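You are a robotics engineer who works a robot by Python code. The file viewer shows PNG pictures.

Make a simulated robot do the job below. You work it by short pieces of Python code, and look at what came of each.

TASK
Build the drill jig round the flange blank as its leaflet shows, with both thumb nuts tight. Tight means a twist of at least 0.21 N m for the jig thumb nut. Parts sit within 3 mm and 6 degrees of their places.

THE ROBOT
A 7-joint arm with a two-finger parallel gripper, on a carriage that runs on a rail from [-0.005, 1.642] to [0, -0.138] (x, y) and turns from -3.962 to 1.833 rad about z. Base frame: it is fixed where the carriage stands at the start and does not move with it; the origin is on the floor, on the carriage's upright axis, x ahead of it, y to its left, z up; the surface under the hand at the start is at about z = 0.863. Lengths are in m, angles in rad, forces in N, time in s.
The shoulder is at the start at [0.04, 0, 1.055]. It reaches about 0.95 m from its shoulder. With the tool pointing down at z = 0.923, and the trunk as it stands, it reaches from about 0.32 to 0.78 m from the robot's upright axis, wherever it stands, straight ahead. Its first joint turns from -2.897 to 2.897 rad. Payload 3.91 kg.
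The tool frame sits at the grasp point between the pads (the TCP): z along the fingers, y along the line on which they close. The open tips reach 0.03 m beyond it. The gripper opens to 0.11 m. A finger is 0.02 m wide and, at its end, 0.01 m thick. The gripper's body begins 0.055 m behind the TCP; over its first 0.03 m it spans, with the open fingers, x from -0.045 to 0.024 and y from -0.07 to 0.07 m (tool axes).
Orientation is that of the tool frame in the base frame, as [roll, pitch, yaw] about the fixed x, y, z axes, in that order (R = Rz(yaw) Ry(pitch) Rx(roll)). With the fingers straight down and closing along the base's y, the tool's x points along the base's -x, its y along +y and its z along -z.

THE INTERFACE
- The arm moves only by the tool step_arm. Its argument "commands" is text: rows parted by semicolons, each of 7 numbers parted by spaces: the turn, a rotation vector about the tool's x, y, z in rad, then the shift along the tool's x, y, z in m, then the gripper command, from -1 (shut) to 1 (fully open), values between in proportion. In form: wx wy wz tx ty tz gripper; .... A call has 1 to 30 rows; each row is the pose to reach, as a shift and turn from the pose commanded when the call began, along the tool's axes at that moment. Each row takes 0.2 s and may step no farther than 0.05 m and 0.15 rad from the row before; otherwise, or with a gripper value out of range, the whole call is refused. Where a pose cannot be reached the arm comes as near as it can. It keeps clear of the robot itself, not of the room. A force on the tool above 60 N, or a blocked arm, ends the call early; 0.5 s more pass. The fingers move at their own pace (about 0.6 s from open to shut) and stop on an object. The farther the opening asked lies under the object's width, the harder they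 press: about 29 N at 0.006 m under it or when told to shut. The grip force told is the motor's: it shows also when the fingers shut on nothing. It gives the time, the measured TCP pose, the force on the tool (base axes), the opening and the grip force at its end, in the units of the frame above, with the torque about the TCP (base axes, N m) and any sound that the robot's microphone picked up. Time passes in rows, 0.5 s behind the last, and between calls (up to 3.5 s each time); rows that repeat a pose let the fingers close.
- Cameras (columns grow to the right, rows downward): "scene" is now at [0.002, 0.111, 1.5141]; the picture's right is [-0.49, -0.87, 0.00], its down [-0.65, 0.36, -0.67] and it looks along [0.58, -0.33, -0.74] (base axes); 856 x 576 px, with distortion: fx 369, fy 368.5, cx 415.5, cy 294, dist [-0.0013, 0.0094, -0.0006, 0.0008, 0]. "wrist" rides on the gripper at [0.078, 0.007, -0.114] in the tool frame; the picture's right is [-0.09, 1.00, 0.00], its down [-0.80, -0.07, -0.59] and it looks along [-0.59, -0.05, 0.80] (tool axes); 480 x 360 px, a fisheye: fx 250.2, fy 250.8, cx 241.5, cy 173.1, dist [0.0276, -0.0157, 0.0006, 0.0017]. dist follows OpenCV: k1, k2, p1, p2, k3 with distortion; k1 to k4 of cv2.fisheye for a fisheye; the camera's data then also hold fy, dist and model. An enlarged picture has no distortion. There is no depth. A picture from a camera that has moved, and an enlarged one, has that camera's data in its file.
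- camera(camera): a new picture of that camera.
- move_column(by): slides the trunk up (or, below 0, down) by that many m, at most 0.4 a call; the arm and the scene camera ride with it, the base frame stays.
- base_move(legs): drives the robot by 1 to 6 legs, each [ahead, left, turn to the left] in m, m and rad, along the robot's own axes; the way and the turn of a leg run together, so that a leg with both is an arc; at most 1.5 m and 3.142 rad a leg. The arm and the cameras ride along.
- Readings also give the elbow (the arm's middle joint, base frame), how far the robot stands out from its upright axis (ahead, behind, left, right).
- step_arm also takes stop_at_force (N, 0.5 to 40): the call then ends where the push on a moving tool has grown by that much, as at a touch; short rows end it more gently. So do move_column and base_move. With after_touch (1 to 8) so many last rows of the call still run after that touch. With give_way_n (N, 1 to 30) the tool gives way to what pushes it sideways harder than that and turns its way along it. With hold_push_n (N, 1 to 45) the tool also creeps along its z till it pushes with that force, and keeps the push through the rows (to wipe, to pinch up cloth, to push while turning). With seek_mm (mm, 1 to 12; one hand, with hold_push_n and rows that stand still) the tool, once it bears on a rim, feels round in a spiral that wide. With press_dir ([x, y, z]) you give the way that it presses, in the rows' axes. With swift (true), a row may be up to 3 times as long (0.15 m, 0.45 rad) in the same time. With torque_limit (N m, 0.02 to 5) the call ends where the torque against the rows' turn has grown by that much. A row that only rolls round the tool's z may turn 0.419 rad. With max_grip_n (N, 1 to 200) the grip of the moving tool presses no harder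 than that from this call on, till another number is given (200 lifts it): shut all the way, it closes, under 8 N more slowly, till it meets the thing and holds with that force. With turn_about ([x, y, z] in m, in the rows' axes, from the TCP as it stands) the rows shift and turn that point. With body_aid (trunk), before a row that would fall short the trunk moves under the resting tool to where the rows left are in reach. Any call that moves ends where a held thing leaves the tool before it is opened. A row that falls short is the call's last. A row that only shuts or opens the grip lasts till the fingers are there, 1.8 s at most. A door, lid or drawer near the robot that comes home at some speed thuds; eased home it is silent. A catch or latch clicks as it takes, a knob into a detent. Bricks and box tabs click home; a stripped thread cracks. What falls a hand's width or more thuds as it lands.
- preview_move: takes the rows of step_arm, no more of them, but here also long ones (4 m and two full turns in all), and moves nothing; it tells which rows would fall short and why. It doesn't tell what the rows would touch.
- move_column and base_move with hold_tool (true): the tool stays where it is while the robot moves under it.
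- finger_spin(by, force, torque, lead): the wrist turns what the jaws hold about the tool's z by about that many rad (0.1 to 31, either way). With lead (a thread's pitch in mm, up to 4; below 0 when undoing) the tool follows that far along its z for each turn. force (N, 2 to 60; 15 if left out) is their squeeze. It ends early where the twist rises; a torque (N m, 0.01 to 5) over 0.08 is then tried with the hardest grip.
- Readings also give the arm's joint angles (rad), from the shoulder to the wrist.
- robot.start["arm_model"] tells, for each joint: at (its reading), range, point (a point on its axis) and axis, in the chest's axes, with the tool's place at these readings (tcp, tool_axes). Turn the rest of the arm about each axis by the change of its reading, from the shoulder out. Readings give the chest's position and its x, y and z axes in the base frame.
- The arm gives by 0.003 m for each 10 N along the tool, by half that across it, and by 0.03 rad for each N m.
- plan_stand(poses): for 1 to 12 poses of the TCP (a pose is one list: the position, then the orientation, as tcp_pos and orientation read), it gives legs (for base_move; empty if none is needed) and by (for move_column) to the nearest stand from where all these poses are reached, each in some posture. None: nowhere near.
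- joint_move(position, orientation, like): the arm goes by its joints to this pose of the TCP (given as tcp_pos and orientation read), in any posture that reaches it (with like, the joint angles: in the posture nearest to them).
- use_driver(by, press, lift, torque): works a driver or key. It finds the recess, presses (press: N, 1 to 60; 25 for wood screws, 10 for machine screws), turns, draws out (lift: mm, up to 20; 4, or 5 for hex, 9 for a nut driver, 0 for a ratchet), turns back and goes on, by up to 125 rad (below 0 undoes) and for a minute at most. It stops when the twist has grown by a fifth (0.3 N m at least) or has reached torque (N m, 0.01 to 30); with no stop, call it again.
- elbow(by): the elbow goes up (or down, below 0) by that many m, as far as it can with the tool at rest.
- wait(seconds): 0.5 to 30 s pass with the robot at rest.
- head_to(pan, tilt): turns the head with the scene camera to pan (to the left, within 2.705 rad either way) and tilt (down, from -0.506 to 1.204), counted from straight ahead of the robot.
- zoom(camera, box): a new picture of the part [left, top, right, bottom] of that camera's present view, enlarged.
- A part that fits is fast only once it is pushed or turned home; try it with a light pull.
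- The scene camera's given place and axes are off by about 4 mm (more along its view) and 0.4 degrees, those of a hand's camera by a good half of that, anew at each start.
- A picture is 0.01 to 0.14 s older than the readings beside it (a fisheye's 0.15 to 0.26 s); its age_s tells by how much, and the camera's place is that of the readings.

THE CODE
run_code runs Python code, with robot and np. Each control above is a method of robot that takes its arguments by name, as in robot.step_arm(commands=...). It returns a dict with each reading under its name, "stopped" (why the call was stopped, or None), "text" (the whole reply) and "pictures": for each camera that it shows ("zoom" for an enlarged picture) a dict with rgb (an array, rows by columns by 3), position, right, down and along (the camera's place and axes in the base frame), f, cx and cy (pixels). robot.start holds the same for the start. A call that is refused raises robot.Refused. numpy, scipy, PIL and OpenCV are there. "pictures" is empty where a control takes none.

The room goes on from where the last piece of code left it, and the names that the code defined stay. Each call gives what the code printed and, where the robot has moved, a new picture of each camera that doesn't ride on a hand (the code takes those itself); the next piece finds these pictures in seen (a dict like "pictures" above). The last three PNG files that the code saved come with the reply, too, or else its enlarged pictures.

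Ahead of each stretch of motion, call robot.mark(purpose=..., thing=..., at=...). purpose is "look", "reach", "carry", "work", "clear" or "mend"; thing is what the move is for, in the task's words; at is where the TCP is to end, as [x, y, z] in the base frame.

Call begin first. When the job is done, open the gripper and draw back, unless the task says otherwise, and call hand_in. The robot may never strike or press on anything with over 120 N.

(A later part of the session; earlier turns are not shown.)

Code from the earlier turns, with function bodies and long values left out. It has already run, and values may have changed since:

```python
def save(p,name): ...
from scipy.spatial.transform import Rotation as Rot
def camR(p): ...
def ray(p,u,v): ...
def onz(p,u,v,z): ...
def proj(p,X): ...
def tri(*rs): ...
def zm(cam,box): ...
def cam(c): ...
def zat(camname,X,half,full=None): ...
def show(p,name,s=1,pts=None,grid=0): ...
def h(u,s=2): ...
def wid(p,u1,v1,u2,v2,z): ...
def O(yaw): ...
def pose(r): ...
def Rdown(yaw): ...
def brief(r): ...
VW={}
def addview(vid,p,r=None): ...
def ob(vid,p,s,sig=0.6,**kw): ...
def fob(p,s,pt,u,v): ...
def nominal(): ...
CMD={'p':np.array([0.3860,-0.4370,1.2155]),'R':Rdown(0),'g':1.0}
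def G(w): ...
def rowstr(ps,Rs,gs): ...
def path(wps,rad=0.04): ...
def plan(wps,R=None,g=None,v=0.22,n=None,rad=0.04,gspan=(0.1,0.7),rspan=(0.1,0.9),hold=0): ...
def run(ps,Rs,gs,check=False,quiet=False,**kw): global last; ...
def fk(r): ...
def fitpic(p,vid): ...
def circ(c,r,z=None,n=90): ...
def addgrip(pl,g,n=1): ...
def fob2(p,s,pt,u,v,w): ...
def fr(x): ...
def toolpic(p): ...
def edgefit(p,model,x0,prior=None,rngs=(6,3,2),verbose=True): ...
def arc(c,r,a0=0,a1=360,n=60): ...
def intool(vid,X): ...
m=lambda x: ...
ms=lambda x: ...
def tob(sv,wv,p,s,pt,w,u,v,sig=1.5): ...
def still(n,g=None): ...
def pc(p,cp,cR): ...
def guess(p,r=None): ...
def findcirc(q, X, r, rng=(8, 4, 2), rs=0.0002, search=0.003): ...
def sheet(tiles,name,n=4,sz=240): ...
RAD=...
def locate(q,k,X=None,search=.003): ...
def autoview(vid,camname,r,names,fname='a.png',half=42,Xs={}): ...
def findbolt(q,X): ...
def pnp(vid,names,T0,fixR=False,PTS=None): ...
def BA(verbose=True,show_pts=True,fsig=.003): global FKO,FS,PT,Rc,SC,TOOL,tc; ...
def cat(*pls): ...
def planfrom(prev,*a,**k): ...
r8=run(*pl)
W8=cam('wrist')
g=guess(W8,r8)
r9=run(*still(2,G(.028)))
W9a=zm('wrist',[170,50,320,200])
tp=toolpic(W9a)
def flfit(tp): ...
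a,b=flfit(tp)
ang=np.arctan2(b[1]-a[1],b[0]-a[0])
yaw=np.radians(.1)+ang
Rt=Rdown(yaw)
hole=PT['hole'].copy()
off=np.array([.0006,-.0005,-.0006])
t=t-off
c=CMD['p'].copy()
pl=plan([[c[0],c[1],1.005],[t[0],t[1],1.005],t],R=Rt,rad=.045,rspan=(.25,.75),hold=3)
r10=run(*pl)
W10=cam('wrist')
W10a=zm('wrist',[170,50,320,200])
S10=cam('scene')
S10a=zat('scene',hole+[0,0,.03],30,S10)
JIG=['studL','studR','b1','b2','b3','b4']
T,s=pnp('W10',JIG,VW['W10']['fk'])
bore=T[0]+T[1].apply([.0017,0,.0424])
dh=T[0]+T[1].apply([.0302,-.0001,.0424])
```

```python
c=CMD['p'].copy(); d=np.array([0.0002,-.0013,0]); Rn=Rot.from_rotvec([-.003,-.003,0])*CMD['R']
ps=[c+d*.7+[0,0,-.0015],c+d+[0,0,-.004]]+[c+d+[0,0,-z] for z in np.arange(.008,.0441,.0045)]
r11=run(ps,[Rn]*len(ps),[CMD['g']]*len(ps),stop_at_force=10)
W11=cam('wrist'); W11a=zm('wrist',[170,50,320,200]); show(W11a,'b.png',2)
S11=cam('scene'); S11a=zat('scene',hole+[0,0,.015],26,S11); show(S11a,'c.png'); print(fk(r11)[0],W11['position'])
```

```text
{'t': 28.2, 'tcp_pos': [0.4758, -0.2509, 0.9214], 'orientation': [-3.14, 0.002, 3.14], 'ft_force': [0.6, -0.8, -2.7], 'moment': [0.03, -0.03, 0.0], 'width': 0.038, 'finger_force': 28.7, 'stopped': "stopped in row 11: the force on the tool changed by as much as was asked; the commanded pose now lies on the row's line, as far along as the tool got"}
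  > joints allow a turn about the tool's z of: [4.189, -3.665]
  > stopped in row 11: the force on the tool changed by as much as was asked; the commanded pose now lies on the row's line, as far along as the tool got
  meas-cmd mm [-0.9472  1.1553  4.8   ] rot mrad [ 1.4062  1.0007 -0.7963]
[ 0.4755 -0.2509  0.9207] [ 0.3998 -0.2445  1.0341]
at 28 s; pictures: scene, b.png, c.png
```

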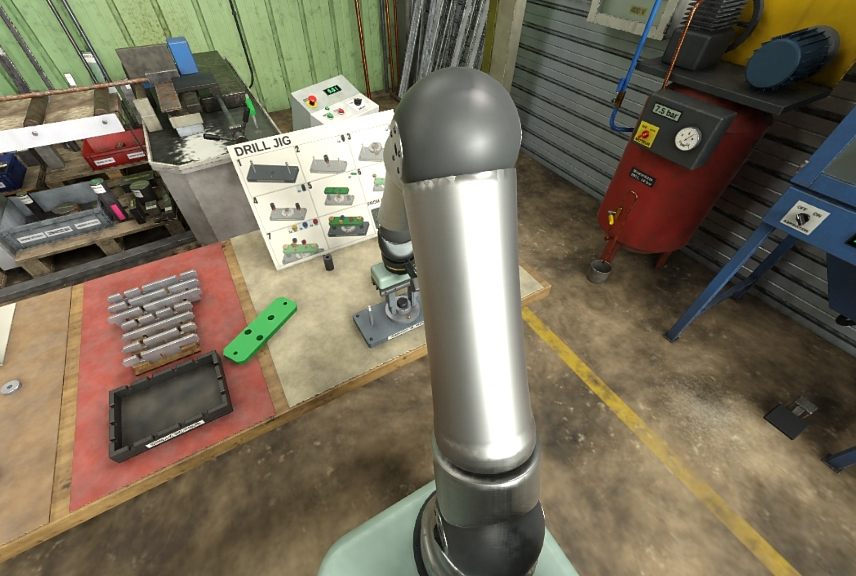

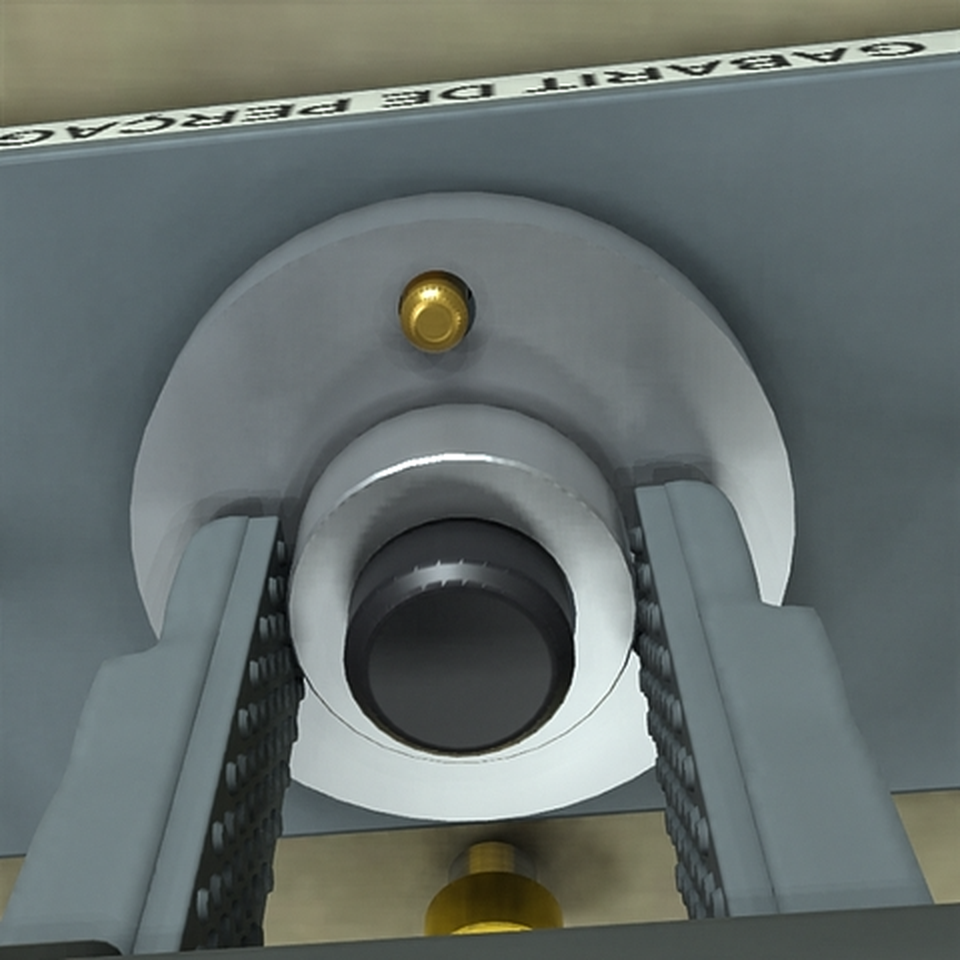

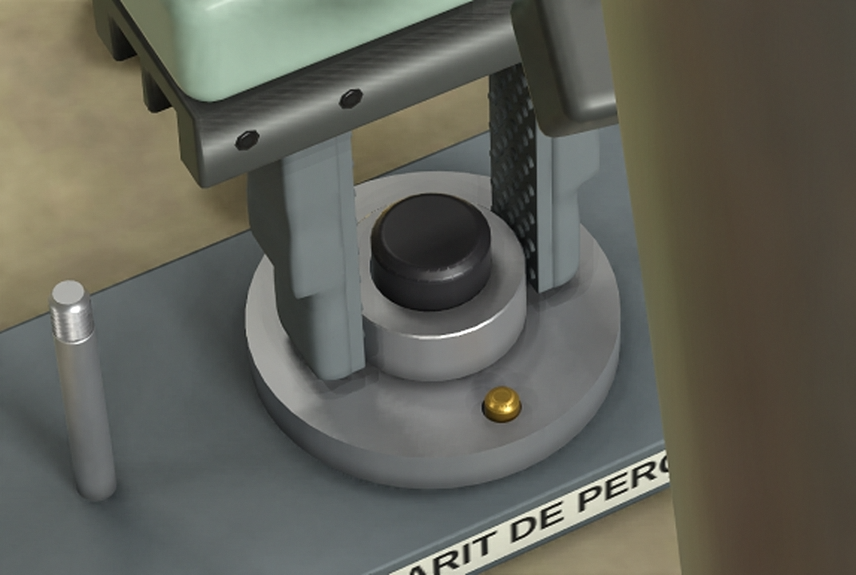

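```python
CMD['p']=np.r_[(c+d)[:2],.9208]
# the commanded turn was corrected by 3 mrad; take it as upright from here on
CMD['R']=Rdown(yaw)
def release(thing,w,ztop):
    robot.mark(purpose='clear',thing=thing,at=[CMD['p'][0],CMD['p'][1],ztop]); return run(*still(1,G(w)),quiet=True)
def fetch(thing,X,z,w,ztop,R=None,rad=.045,hold=2,v=.22,**k):
    c=CMD['p'].copy(); t=np.array([X[0]-.0005,X[1],z]); robot.mark(purpose='reach',thing=thing,at=[X[0],X[1],z])
    pl=plan([[c[0],c[1],ztop],[t[0],t[1],ztop],t],R=R or Rdown(0),g=G(w),rad=rad,gspan=(.3,.6),rspan=k.get('rspan',(.2,.8)),hold=hold,v=v)
    return pl
release('flange blank',.056,.995)
pl=fetch('spacer',PT['sp2'],.911,.046,.995); print(np.round(np.array(pl[0]),3))
r12=run(*pl)
W12=cam('wrist'); show(W12,'b.png',2)
autoview('W12','wrist',r12,['sp2'],half=45); print(fk(r12)[0])
tp=toolpic(VW['W12']['z']['sp2']); zt=fk(r12)[0][2]+FKO[2]-PT['sp2'][2]; print(zt,findcirc(tp,np.array([0,0,zt]),.0045)[1])
```

```text
[[ 0.477 -0.252  0.928]
 [ 0.477 -0.252  0.948]
 [ 0.478 -0.258  0.976]
 [ 0.486 -0.286  0.994]
 [ 0.497 -0.325  0.995]
 [ 0.508 -0.366  0.995]
 [ 0.519 -0.405  0.992]
 [ 0.526 -0.428  0.967]
 [ 0.526 -0.43   0.938]
 [ 0.526 -0.43   0.918]
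 [ 0.526 -0.43   0.911]
 [ 0.526 -0.43   0.911]
 [ 0.526 -0.43   0.911]]
{'t': 31.5, 'tcp_pos': [0.529, -0.4291, 0.9095], 'orientation': [-3.14, -0.002, 3.139], 'ft_force': [0.3, -0.2, -0.4], 'moment': [0.01, 0.0, -0.03], 'width': 0.0456, 'finger_force': 0.0, 'stopped': None}
  > mean force: [0.04, -0.07, -0.53]
  > joints allow a turn about the tool's z of: [4.189, -3.142]
  meas-cmd mm [ 2.8583  0.8257 -1.5   ] rot mrad [-1.5901  2.0021 -2.5911]
[ 0.5284 -0.4288  0.9106]
0.010123294539280292 [ 0.001  -0.0015  0.0044]
at 32 s; pictures: scene, b.png, a.png
```

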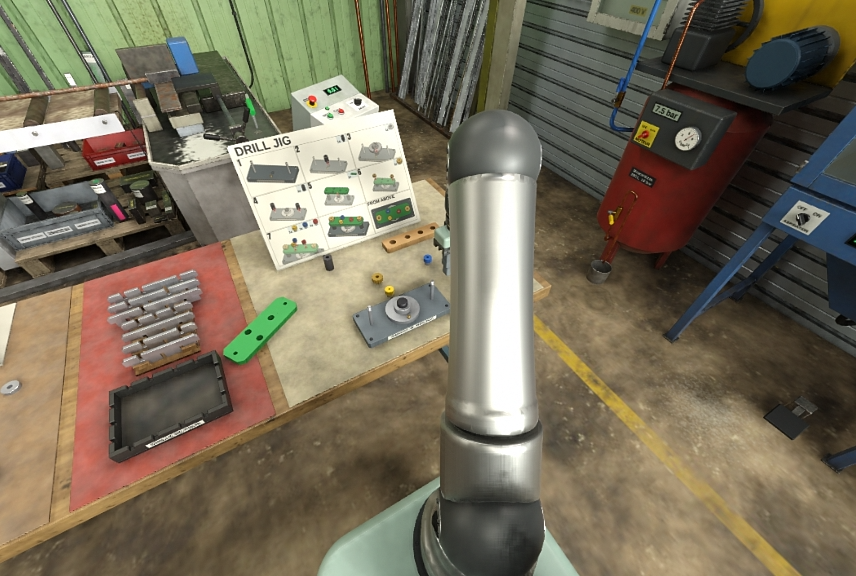

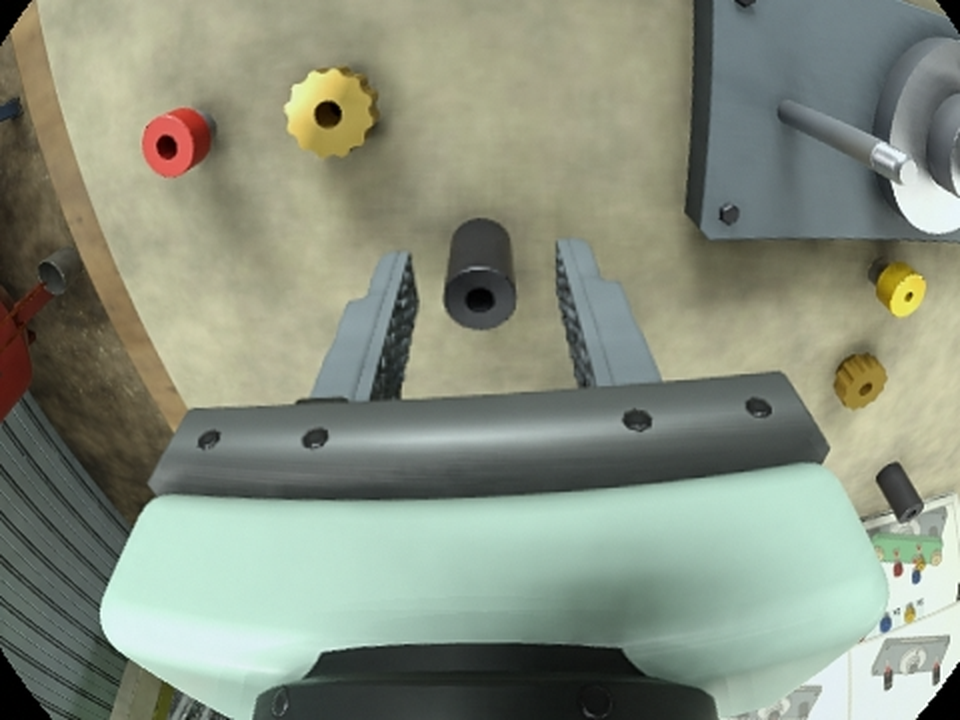

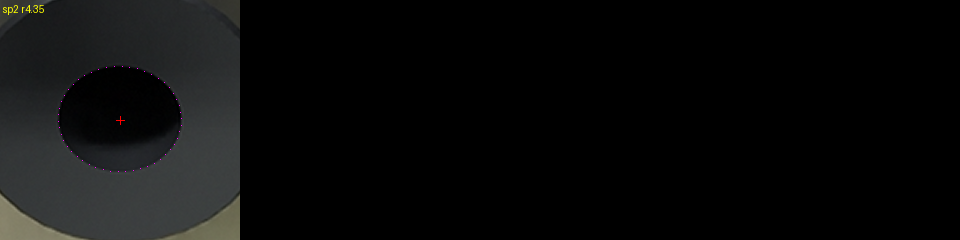

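```python
RAD.update(sp1=.00435,sp2=.00435)
autoview('W12','wrist',r12,['sp2','red','nut2','b3','studR','yel'],half=42)
BA()
sp=intool('W12',PT['sp2']); print(sp)
c=CMD['p']+TOOL['W12'][1].apply([0,sp[1],0])
r13=run([c,c,c],[CMD['R']]*3,[CMD['g'],G(.013),G(.013)])
W13a=zm('wrist',[195,95,290,190]); tp=toolpic(W13a); _,sp_h=findcirc(tp,np.array([sp[0],0,sp[2]]),.00435); print(sp_h,fk(r13)[0])
show(tp,'b.png',2,np.vstack([circ([sp_h[0],sp_h[1],sp[2]],.011),circ([sp_h[0],sp_h[1],sp[2]+.038],.011)]))
```

```text
cost 45.5 rms 0.50 worst [('W0', 'dowel', 2.4), ('W1', 'dowel', 1.8), ('S0', 'studR', 1.3), ('W4', 'dowel', 1.3)]
wrist [ 0.0002 -0.0001 -0.0025 -0.0023 -0.0032 -0.0025] scene [ 0.0011  0.0014 -0.0028  0.004  -0.0023  0.0012] fg [ 0.0001 -0.      0.0001] fs [ 0.0003 -0.0007] fko [ 0.0007 -0.0004 -0.    ] studs 0.1520
W4 tool [ 0.4755 -0.2496  0.9426] -fk mm [ 0.1559 -0.8841  2.7591] rot [ 0.2959  0.2556 -0.313 ]
W6 tool [ 0.4777 -0.2517  0.9173] -fk mm [ 1.179  -0.2437 -0.0494] rot [-0.3384 -1.2512  1.728 ]
W7 tool [ 0.4775 -0.2517  0.9171] -fk mm [ 0.7746 -1.1313 -0.2394] rot [-0.0899 -1.2763  0.2205]
W8 tool [0.45   0.0385 0.9048] -fk mm [ 0.6286 -0.6887  0.0688] rot [-0.0072 -0.8706  0.1082]
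W10 tool [ 0.4775 -0.25    0.9608] -fk mm [ 0.8241 -0.1419 -0.0578] rot [ 0.1022  0.0543 -0.2824]
W12 tool [ 0.5283 -0.4286  0.9106] -fk mm [-0.1051  0.1417 -0.0438] rot [ 0.6215  0.699  -0.5808]
{'studL': [0.4759, -0.1755, 0.9372], 'studR': [0.4764, -0.3275, 0.9372], 'dowel': [0.4471, -0.2516, 0.8913], 'yel': [0.5442, -0.2525, 0.8861], 'nut1': [0.6014, -0.248, 0.8792], 'blue': [0.5959, -0.3871, 0.8861], 'flhub': [0.4488, 0.0393, 0.8869], 'flhole': [0.4203, 0.041, 0.8724], 'pl1': [0.5479, 0.0994, 0.8743], 'pla': [0.5624, 0.0468, 0.8743], 'plb': [0.5903, 0.065, 0.8743], 'plc': [0.6054, 0.0118, 0.8743], 'pl2': [0.6312, -0.0275, 0.8743], 'pin': [0.6564, -0.4752, 0.9093], 'r1': [0.7016, -0.4659, 0.8781], 'r2': [0.7016, -0.4258, 0.8781], 'r3': [0.7014, -0.3858, 0.8781], 'r4': [0.701, -0.3406, 0.8784], 'red': [0.4683, -0.5245, 0.8861], 'nut2': [0.471, -0.4705, 0.8792], 'sp2': [0.5274, -0.4302, 0.9004], 'sp1': [0.7045, -0.1615, 0.9003], 'b4': [0.4405, -0.3455, 0.8787], 'b3': [0.5125, -0.3454, 0.8786], 'b2': [0.44, -0.1576, 0.8786], 'b1': [0.5119, -0.1574, 0.8786], 'hole': [0.4759, -0.2514, 0.8783]}
[ 0.0009 -0.0015  0.0103]
{'t': 32.4, 'tcp_pos': [0.5286, -0.4296, 0.9109], 'orientation': [-3.138, -0.002, 3.139], 'ft_force': [-0.2, -1.0, 0.3], 'moment': [-0.04, 0.01, -0.01], 'width': 0.0209, 'finger_force': 23.5, 'stopped': None}
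  > mean force: [0.12, 0.28, 0.19]
  > joints allow a turn about the tool's z of: [4.189, -3.142]
  meas-cmd mm [ 2.4593  1.8125 -0.1038] rot mrad [-3.5901  2.0047 -2.5891]
[ 0.0003 -0.0001  0.0044] [ 0.5278 -0.4298  0.9106]
at 32 s; pictures: scene, a.png, b.png
```

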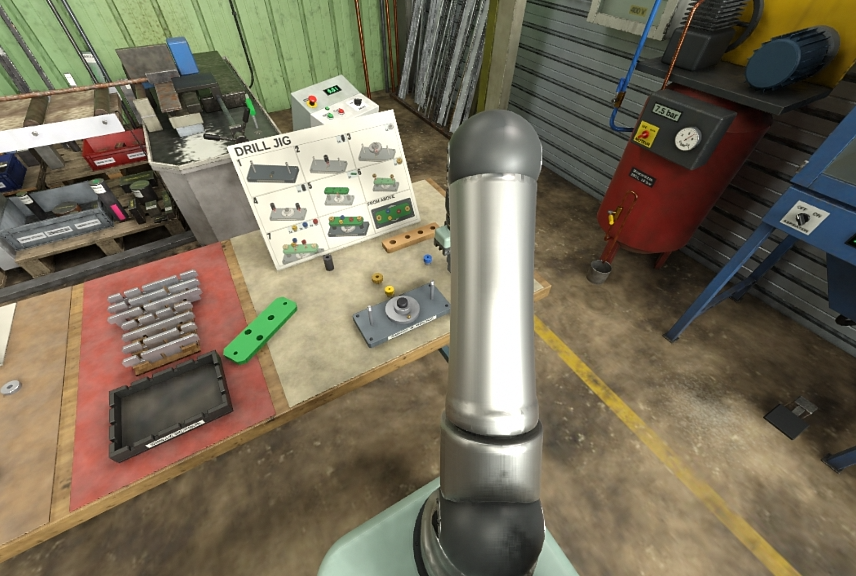

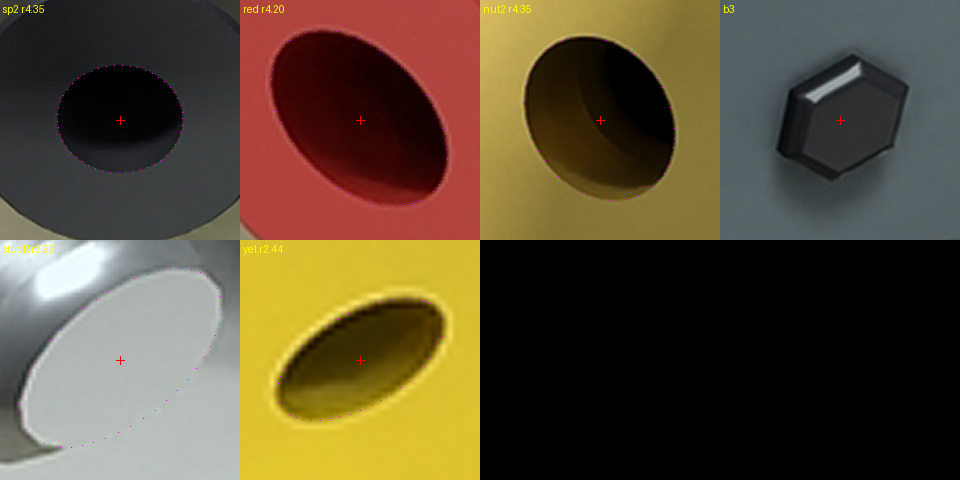

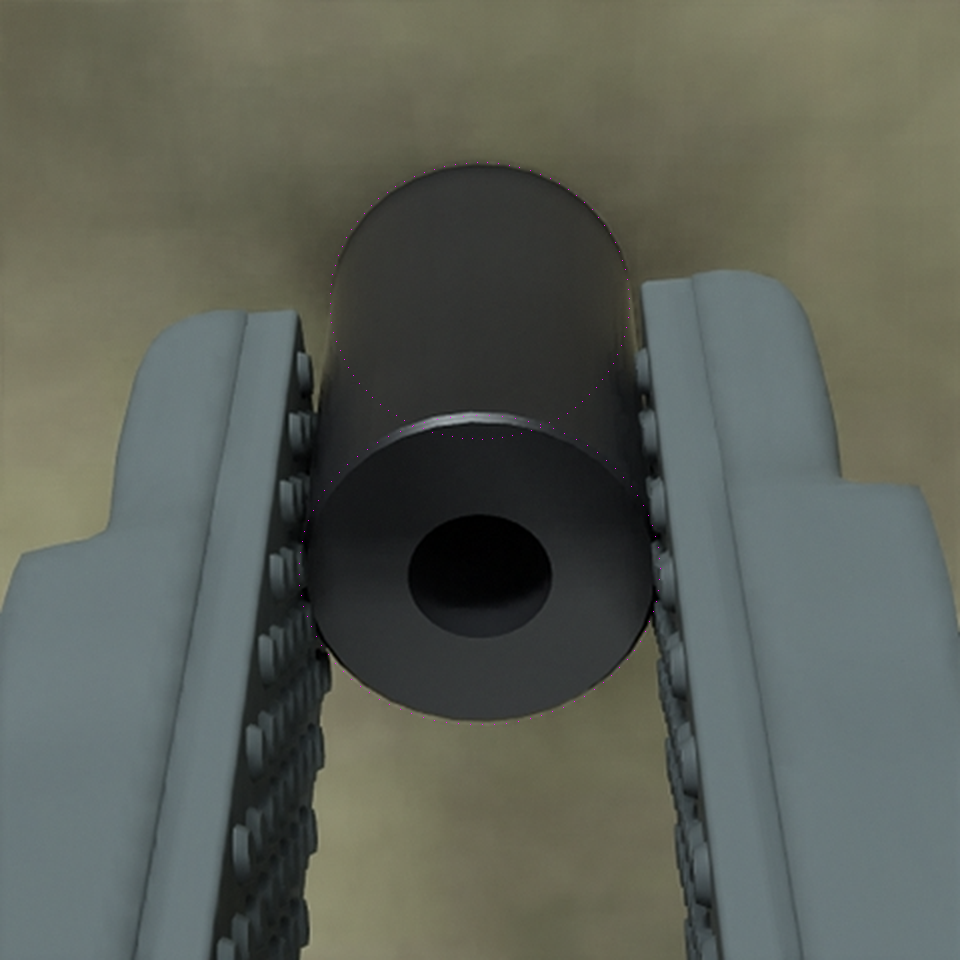

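```python
def carry(thing,t,ztop,zend,R=None,off=(0,0,0),rad=.04,hold=3,**k):
    c=CMD['p'].copy(); robot.mark(purpose='carry',thing=thing,at=[t[0],t[1],zend]); t=np.array(t)-off
    return plan([[c[0],c[1],ztop],[t[0],t[1],ztop],t],R=R or Rdown(0),rad=rad,rspan=k.get('rspan',(.25,.75)),hold=hold,v=k.get('v',.2))
st=PT['studR']
pl=carry('spacer',[st[0]+.0003,st[1],.9895],1.003,.927,off=(.0012,.001,0)); print(np.round(np.array(pl[0]),3))
r14=run(*pl)
W14=cam('wrist'); show(W14,'b.png',2)
autoview('W14','wrist',r14,['studL','b2','b4','b1','nut2','red'])
W14a=zm('wrist',[195,70,305,180]); show(W14a,'c.png',2)
```

```text
[[ 0.526 -0.431  0.92 ]
 [ 0.526 -0.431  0.942]
 [ 0.526 -0.431  0.974]
 [ 0.516 -0.411  1.001]
 [ 0.5   -0.378  1.003]
 [ 0.486 -0.35   1.002]
 [ 0.476 -0.33   0.997]
 [ 0.475 -0.328  0.99 ]
 [ 0.475 -0.328  0.99 ]
 [ 0.475 -0.328  0.99 ]
 [ 0.475 -0.328  0.99 ]]
{'t': 34.7, 'tcp_pos': [0.4756, -0.3262, 0.9884], 'orientation': [-3.14, -0.002, 3.139], 'ft_force': [0.5, -0.5, 0.2], 'moment': [-0.01, 0.0, -0.01], 'width': 0.0209, 'finger_force': 23.2, 'stopped': None}
  > mean force: [0.17, -0.36, -1.19]
  > joints allow a turn about the tool's z of: [4.363, -3.491]
  meas-cmd mm [ 0.1381  2.2791 -1.1   ] rot mrad [-1.5901  2.0021 -2.5911]
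at 35 s; pictures: scene, b.png, a.png, c.png
```

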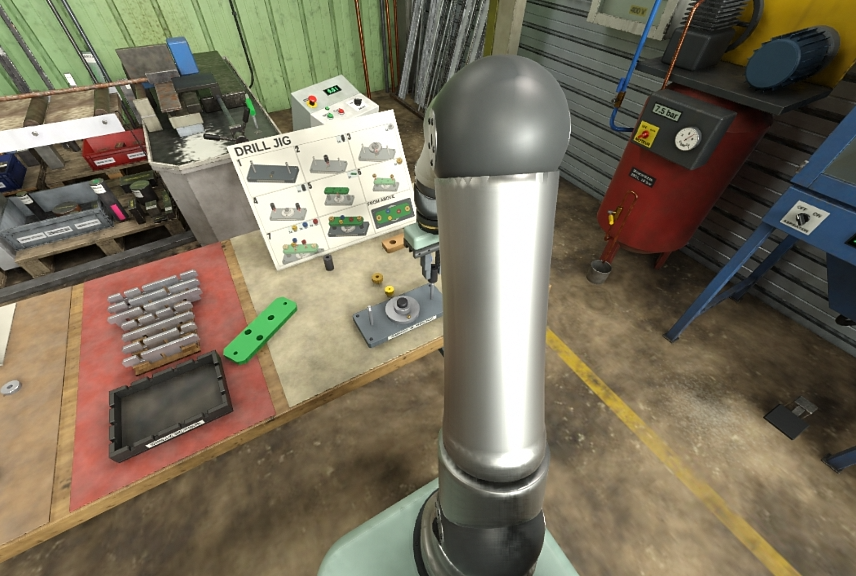

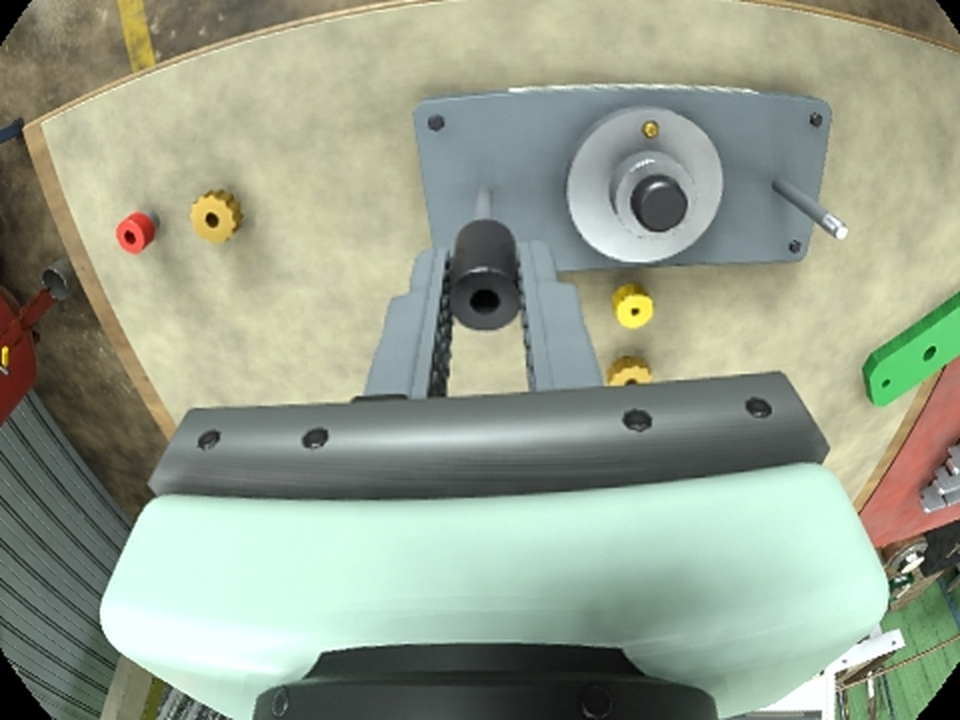

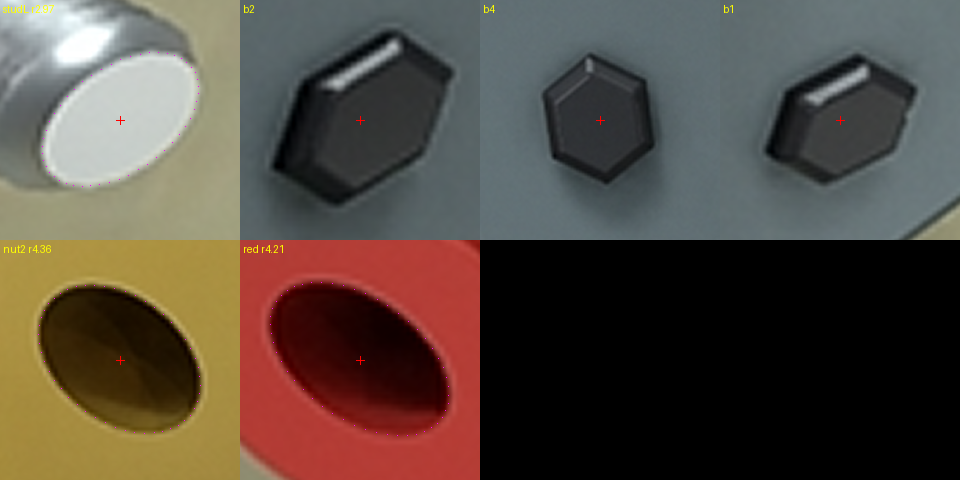

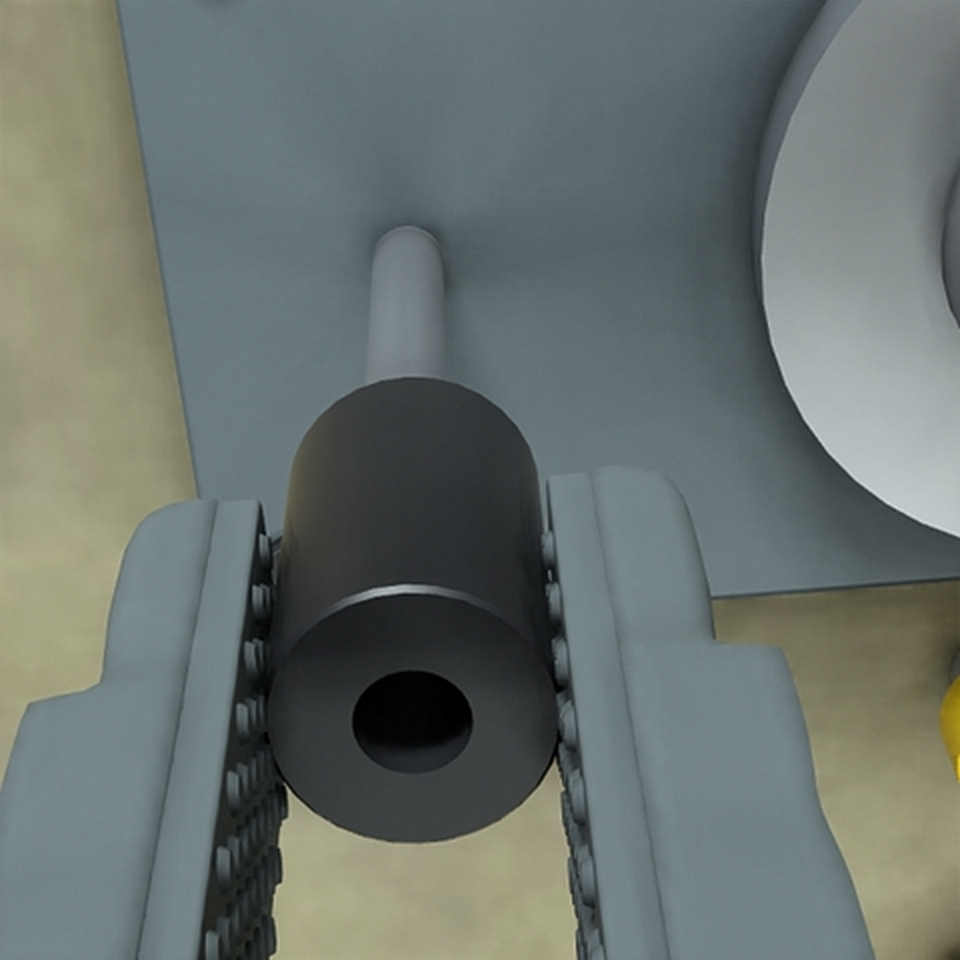

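```python
def where(vid,names,pt_tool,target):
    T,s=pnp(vid,names,VW[vid]['fk']); X=T[0]+T[1].apply(pt_tool)
    print('pnp-fk',s.x*1e3,'res %.2f'%np.abs(s.fun).max(),'tool',T[0],'act-cmd',(T[0]-CMD['p'])*1e3,'rot err',(T[1]*CMD['R'].inv()).as_rotvec()*1e3); print('to go mm',(np.array(target)-X)*1e3); return T,np.array(target)-X
_,sp_h=findcirc(toolpic(W14a),np.array([.0003,0,.0103]),.00435); print(sp_h)
T,d=where('W14',JIG+['nut2','red'],[sp_h[0],sp_h[1],.0483],PT['studR'])
S14=cam('scene'); S14a=zat('scene',PT['studR'],19,S14)
show(fitpic(S14a,'S7'),'a.png',1.5,np.vstack([circ(PT['studR'],.003),T[0]+T[1].apply(circ([sp_h[0],sp_h[1],.0483],.011))]))
```

```text
[ 0.0003 -0.0001  0.0044]
pnp-fk [ 0.7298 -0.5338 -0.3868  0.059  -0.4341  0.9298] res 0.31 tool [ 0.4759 -0.3265  0.9888] act-cmd [ 0.4667  2.0222 -0.6671] rot err [-2.2181  0.4519 -0.5092]
to go mm [ 0.7559 -0.8107 -3.3484]
at 35 s; pictures: a.png
```

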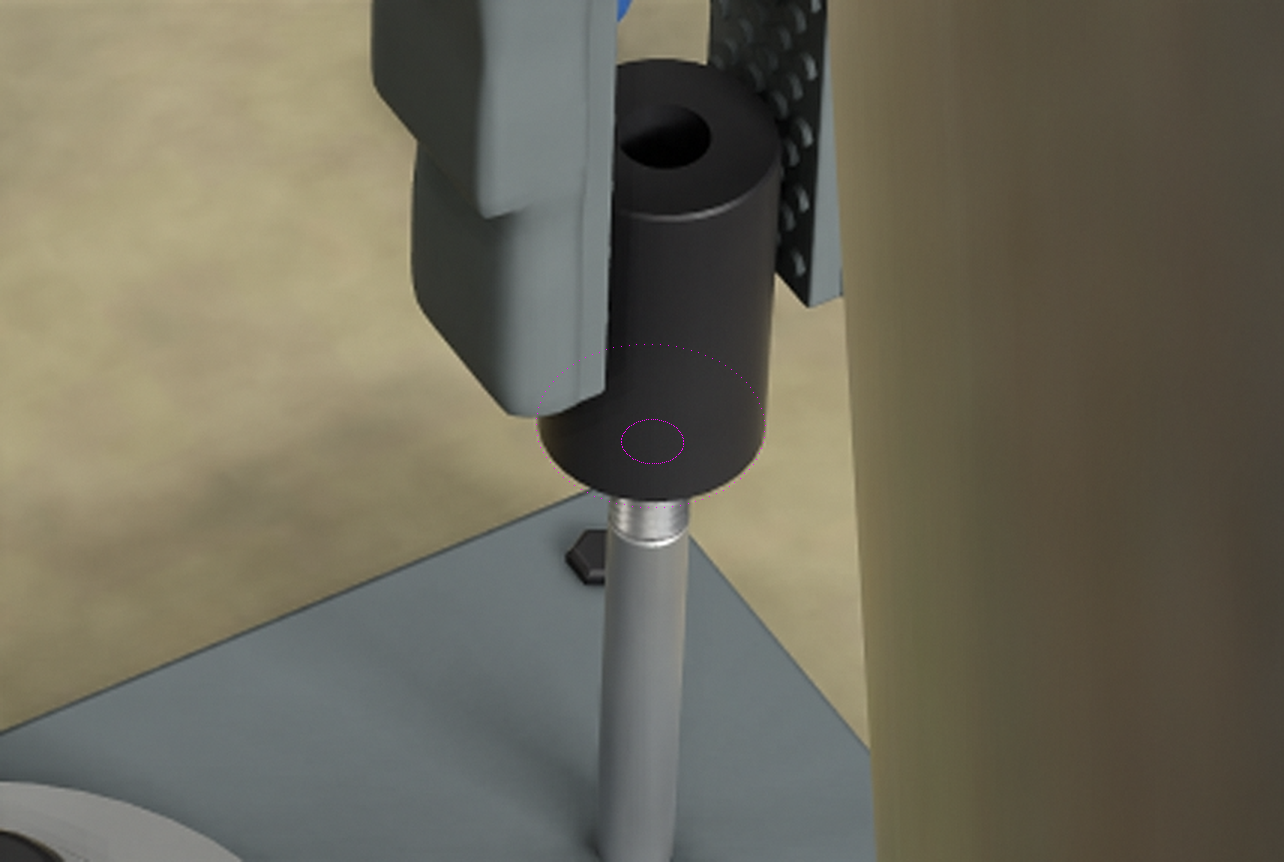

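```python
def lower(d,depth,R=None,first=.002,step=.005,force=8,**k):
    c=CMD['p'].copy(); d=np.r_[d[:2],0]; R=R or CMD['R']
    zs=np.r_[np.arange(first+step*.6,depth,step),depth]
    ps=[c+d+[0,0,-first*.4],c+d+[0,0,-first]]+[c+d+[0,0,-z] for z in zs]
    r=run(ps,[R]*len(ps),[CMD['g']]*len(ps),stop_at_force=force,**k)
    if r['stopped']: CMD['p']=np.r_[(c+d)[:2],fk(r)[0][2]]
    print('fk',fk(r)[0]); return r
r15=lower([.0012,-.0007],.066)
W15a=zm('wrist',[180,70,310,200]); show(W15a,'a.png',2)
S15a=zat('scene',PT['studR']-[0,0,.03],26); show(S15a,'b.png')
```

```text
{'t': 36.3, 'tcp_pos': [0.4775, -0.3278, 0.9858], 'orientation': [-3.138, -0.002, 3.139], 'ft_force': [-0.8, -0.1, -0.4], 'moment': [0.0, -0.01, 0.0], 'width': 0.0209, 'finger_force': 23.6, 'stopped': "stopped in row 5: the force on the tool changed by as much as was asked; the commanded pose now lies on the row's line, as far along as the tool got"}
  > joints allow a turn about the tool's z of: [4.363, -3.491]
  > stopped in row 5: the force on the tool changed by as much as was asked; the commanded pose now lies on the row's line, as far along as the tool got
  meas-cmd mm [ 0.8381  1.3791 62.3   ] rot mrad [-3.5901  2.0047 -2.5891]
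fk [ 0.4772 -0.3279  0.986 ]
at 36 s; pictures: scene, a.png, b.png
```

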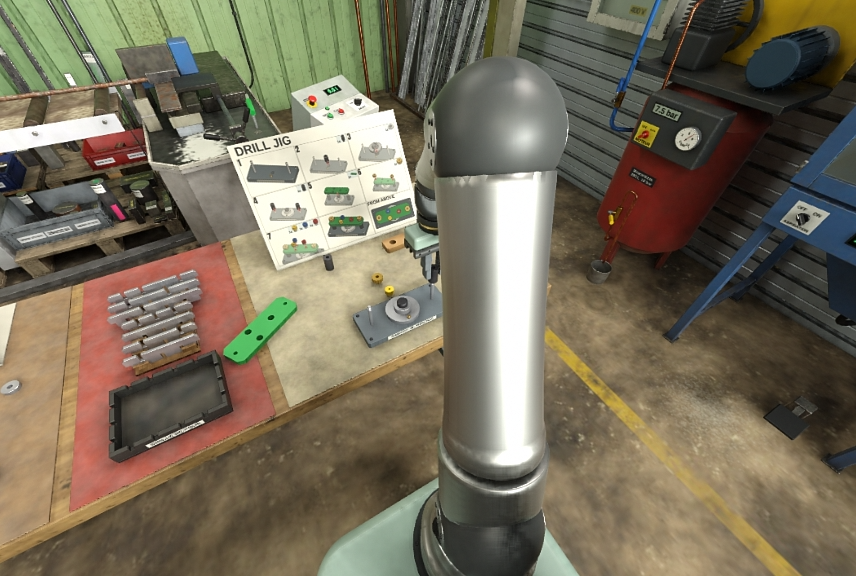

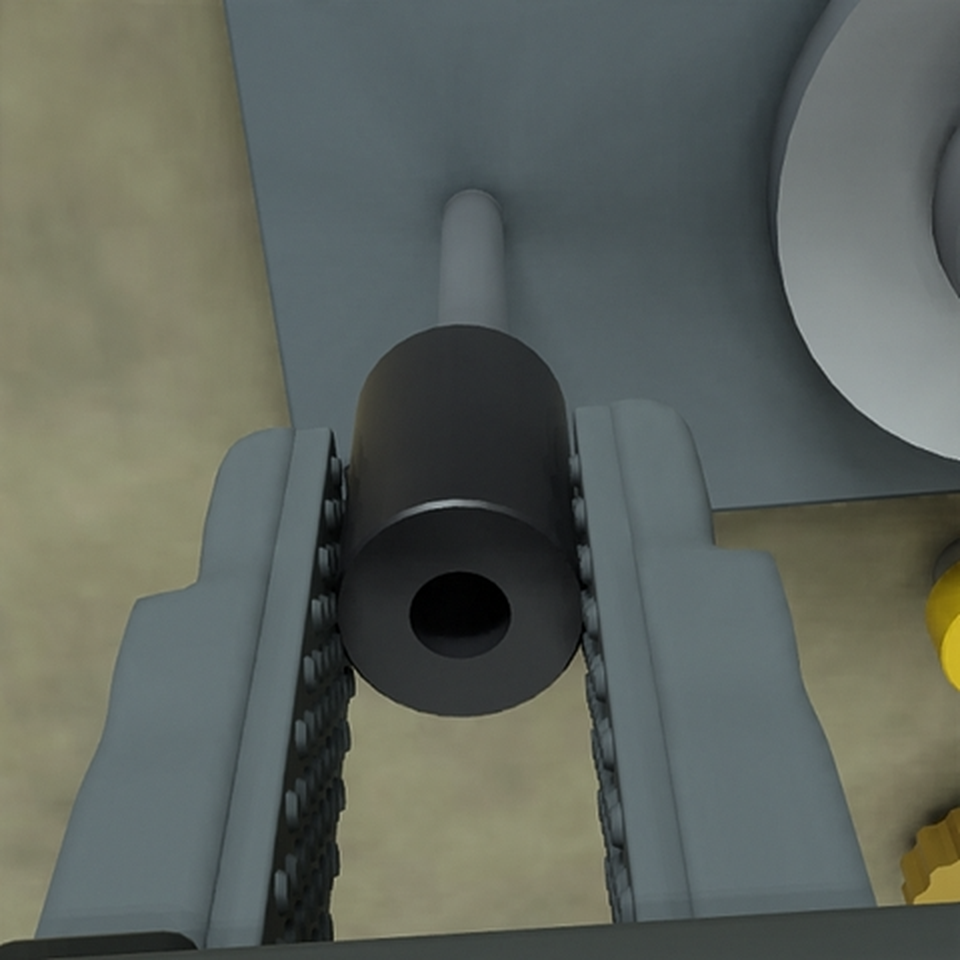

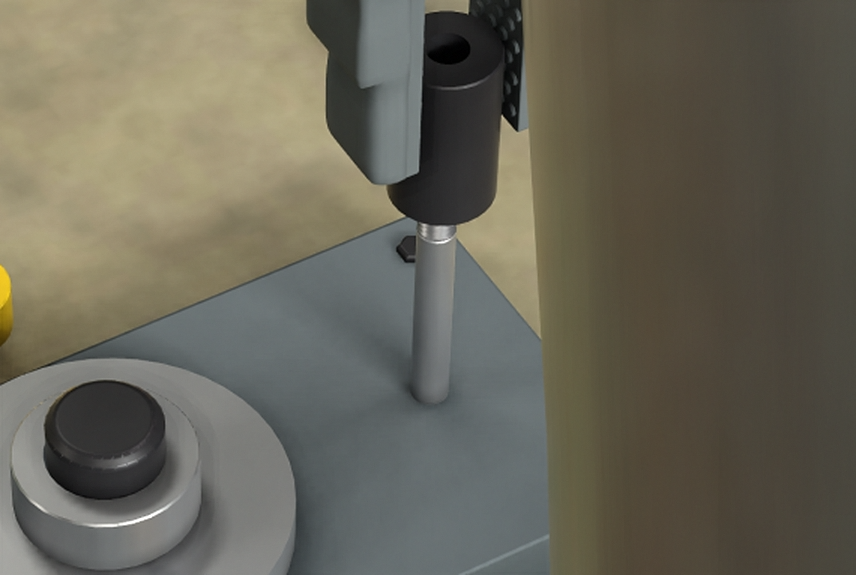

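```python
autoview('W15','wrist',r15,['studL','b2','b4','b1','nut2','red'])
_,sp_h=findcirc(toolpic(W15a),np.array([.0003,0,.0103]),.00435); print(sp_h)
T,d=where('W15',JIG+['nut2','red'],[sp_h[0],sp_h[1],.0483],PT['studR'])
print(r14['joint angles'],r15['joint angles'])
```

```text
[ 0.0003 -0.0001  0.0044]
pnp-fk [ 0.743  -1.0172 -0.9406  1.1555 -0.7883  0.0721] res 0.39 tool [ 0.4779 -0.3289  0.985 ] act-cmd [ 1.2381  0.2866 -0.9406] rot err [-1.9294 -0.6327 -0.2789]
to go mm [-1.2343  1.6081  0.4743]
[0.387, 0.377, -0.04, 1.885, 0.016, 0.88, -0.433] [0.389, 0.387, -0.04, 1.88, 0.016, 0.874, -0.436]
at 36 s; pictures: a.png
```

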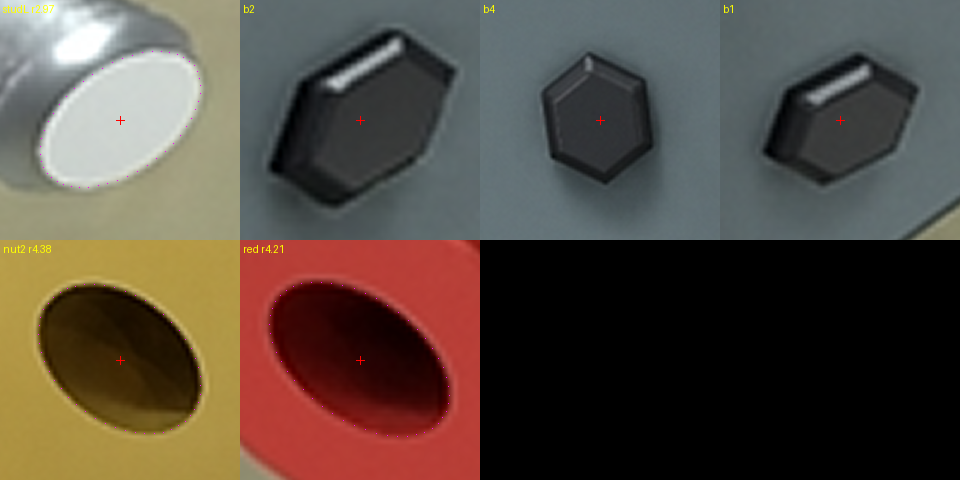

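```python
c=CMD['p'].copy(); d=np.array([-.0011,.0013,0])
ps=[c+d+[0,0,.0008],c+d+[0,0,.0003]]+[c+d+[0,0,-z] for z in np.r_[.002,np.arange(.006,.0635,.005)]]
r16=run(ps,[CMD['R']]*len(ps),[CMD['g']]*len(ps),stop_at_force=8); CMD['p']=np.r_[(c+d)[:2],fk(r16)[0][2]]; print(fk(r16)[0])
W16a=zm('wrist',[180,70,310,200]); show(W16a,'a.png',2)
S16a=zat('scene',PT['studR']-[0,0,.03],26); show(S16a,'b.png')
```

```text
{'t': 38.2, 'tcp_pos': [0.4753, -0.3278, 0.9739], 'orientation': [-3.138, 0.0, 3.139], 'ft_force': [1.2, -0.6, -0.2], 'moment': [-0.02, 0.02, 0.03], 'width': 0.0209, 'finger_force': 23.8, 'stopped': "stopped in row 7: the force on the tool changed by as much as was asked; the commanded pose now lies on the row's line, as far along as the tool got"}
  > joints allow a turn about the tool's z of: [4.363, -3.491]
  > stopped in row 7: the force on the tool changed by as much as was asked; the commanded pose now lies on the row's line, as far along as the tool got
  meas-cmd mm [-0.2619  0.0791 48.9488] rot mrad [-3.5927  0.0047 -2.5927]
[ 0.4753 -0.3271  0.9747]
at 38 s; pictures: scene, a.png, b.png
```

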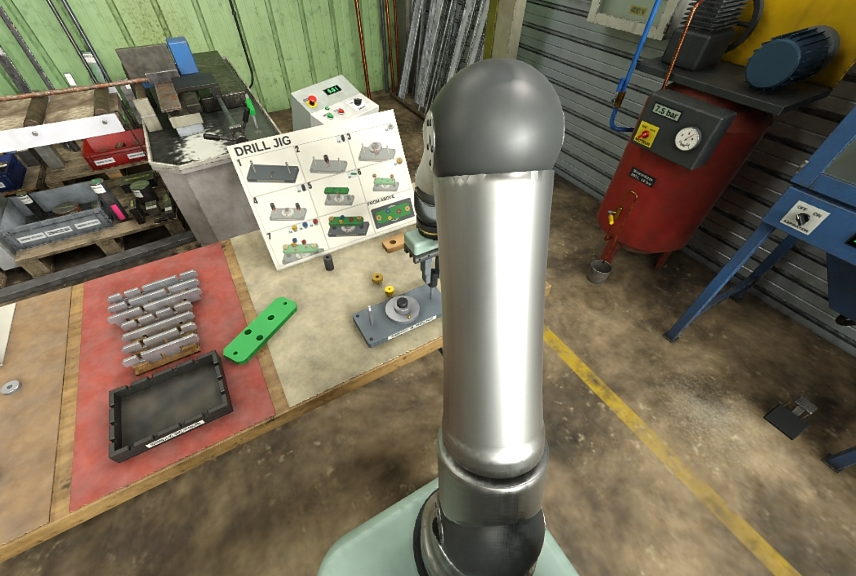

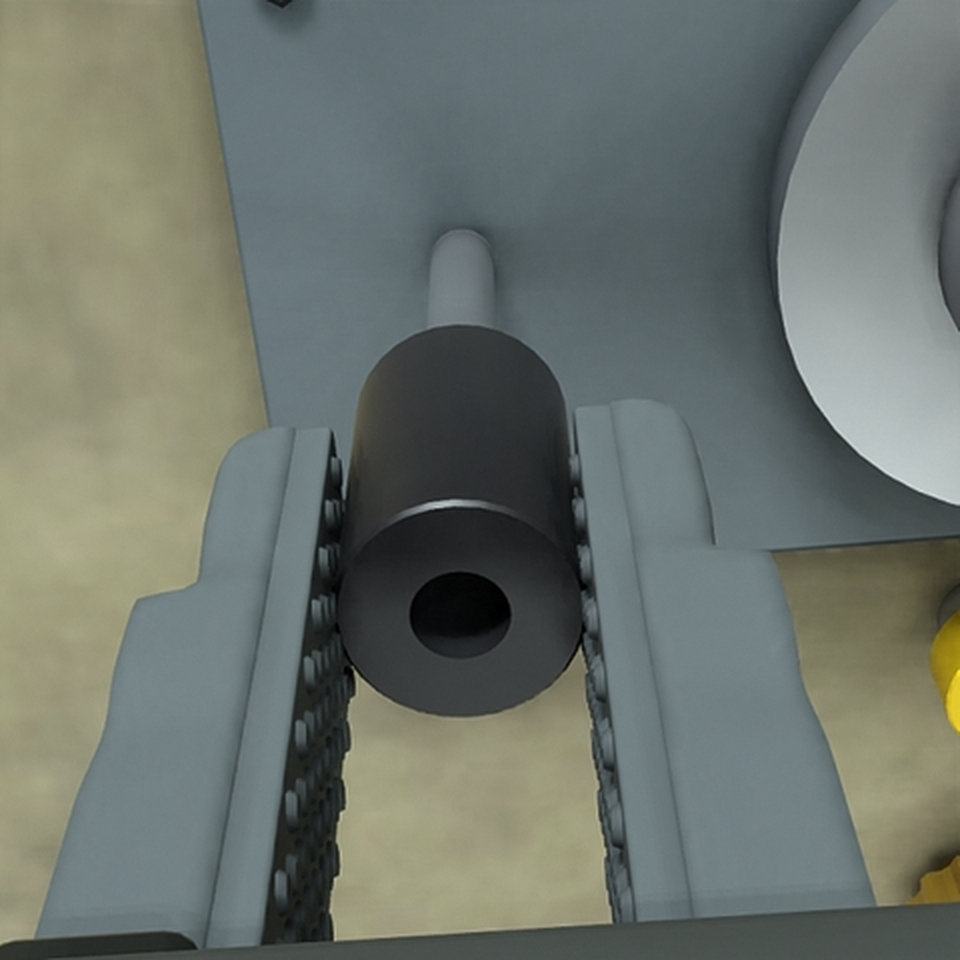

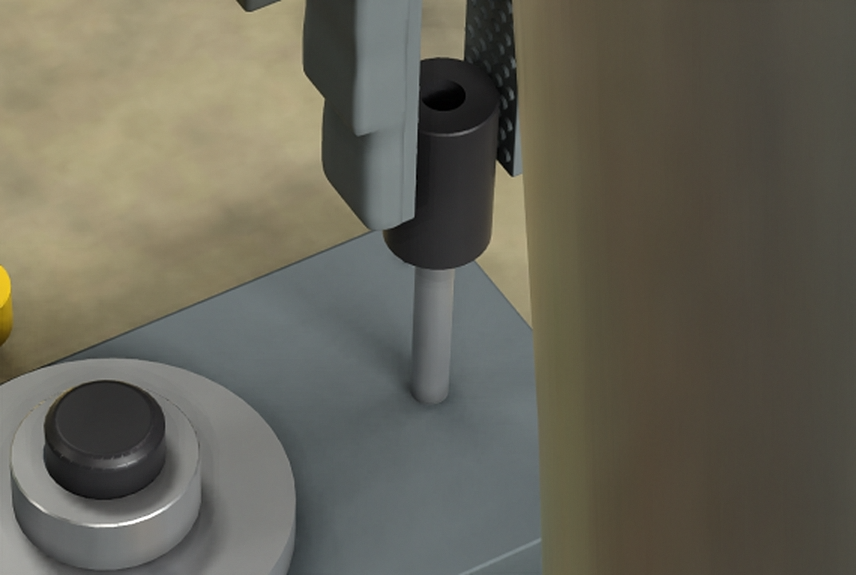

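```python
robot.mark(purpose='work',thing='spacer',at=[.4765,-.3275,.927])
r17=run(*still(5),hold_push_n=10,seek_mm=2); print(fk(r17)[0])
W17a=zm('wrist',[180,70,310,200]); show(W17a,'a.png',2)
S17a=zat('scene',PT['studR']-[0,0,.03],26); show(S17a,'b.png')
```

```text
{'t': 54.5, 'tcp_pos': [0.477, -0.3278, 0.9262], 'orientation': [-3.138, -0.008, -3.128], 'ft_force': [-2.9, 1.0, 0.5], 'moment': [0.03, 0.04, -0.01], 'width': 0.0209, 'finger_force': 23.8, 'stopped': 'stopped in row 5: it sank and bears again, or is held from two sides; the commanded pose is now the measured one'}
  > mean force: [1.0, -0.05, 5.19]
  > joints allow a turn about the tool's z of: [4.363, -3.491]
  > the tool went since the first touch: [0.0008, -0.0001, -0.0002]
  > stopped in row 5: it sank and bears again, or is held from two sides; the commanded pose is now the measured one
  meas-cmd mm [  1.4381   0.0791 -48.4848] rot mrad [-3.6469  7.9755 13.6069]
[ 0.4767 -0.3269  0.9257]
at 54 s; pictures: scene, a.png, b.png
```

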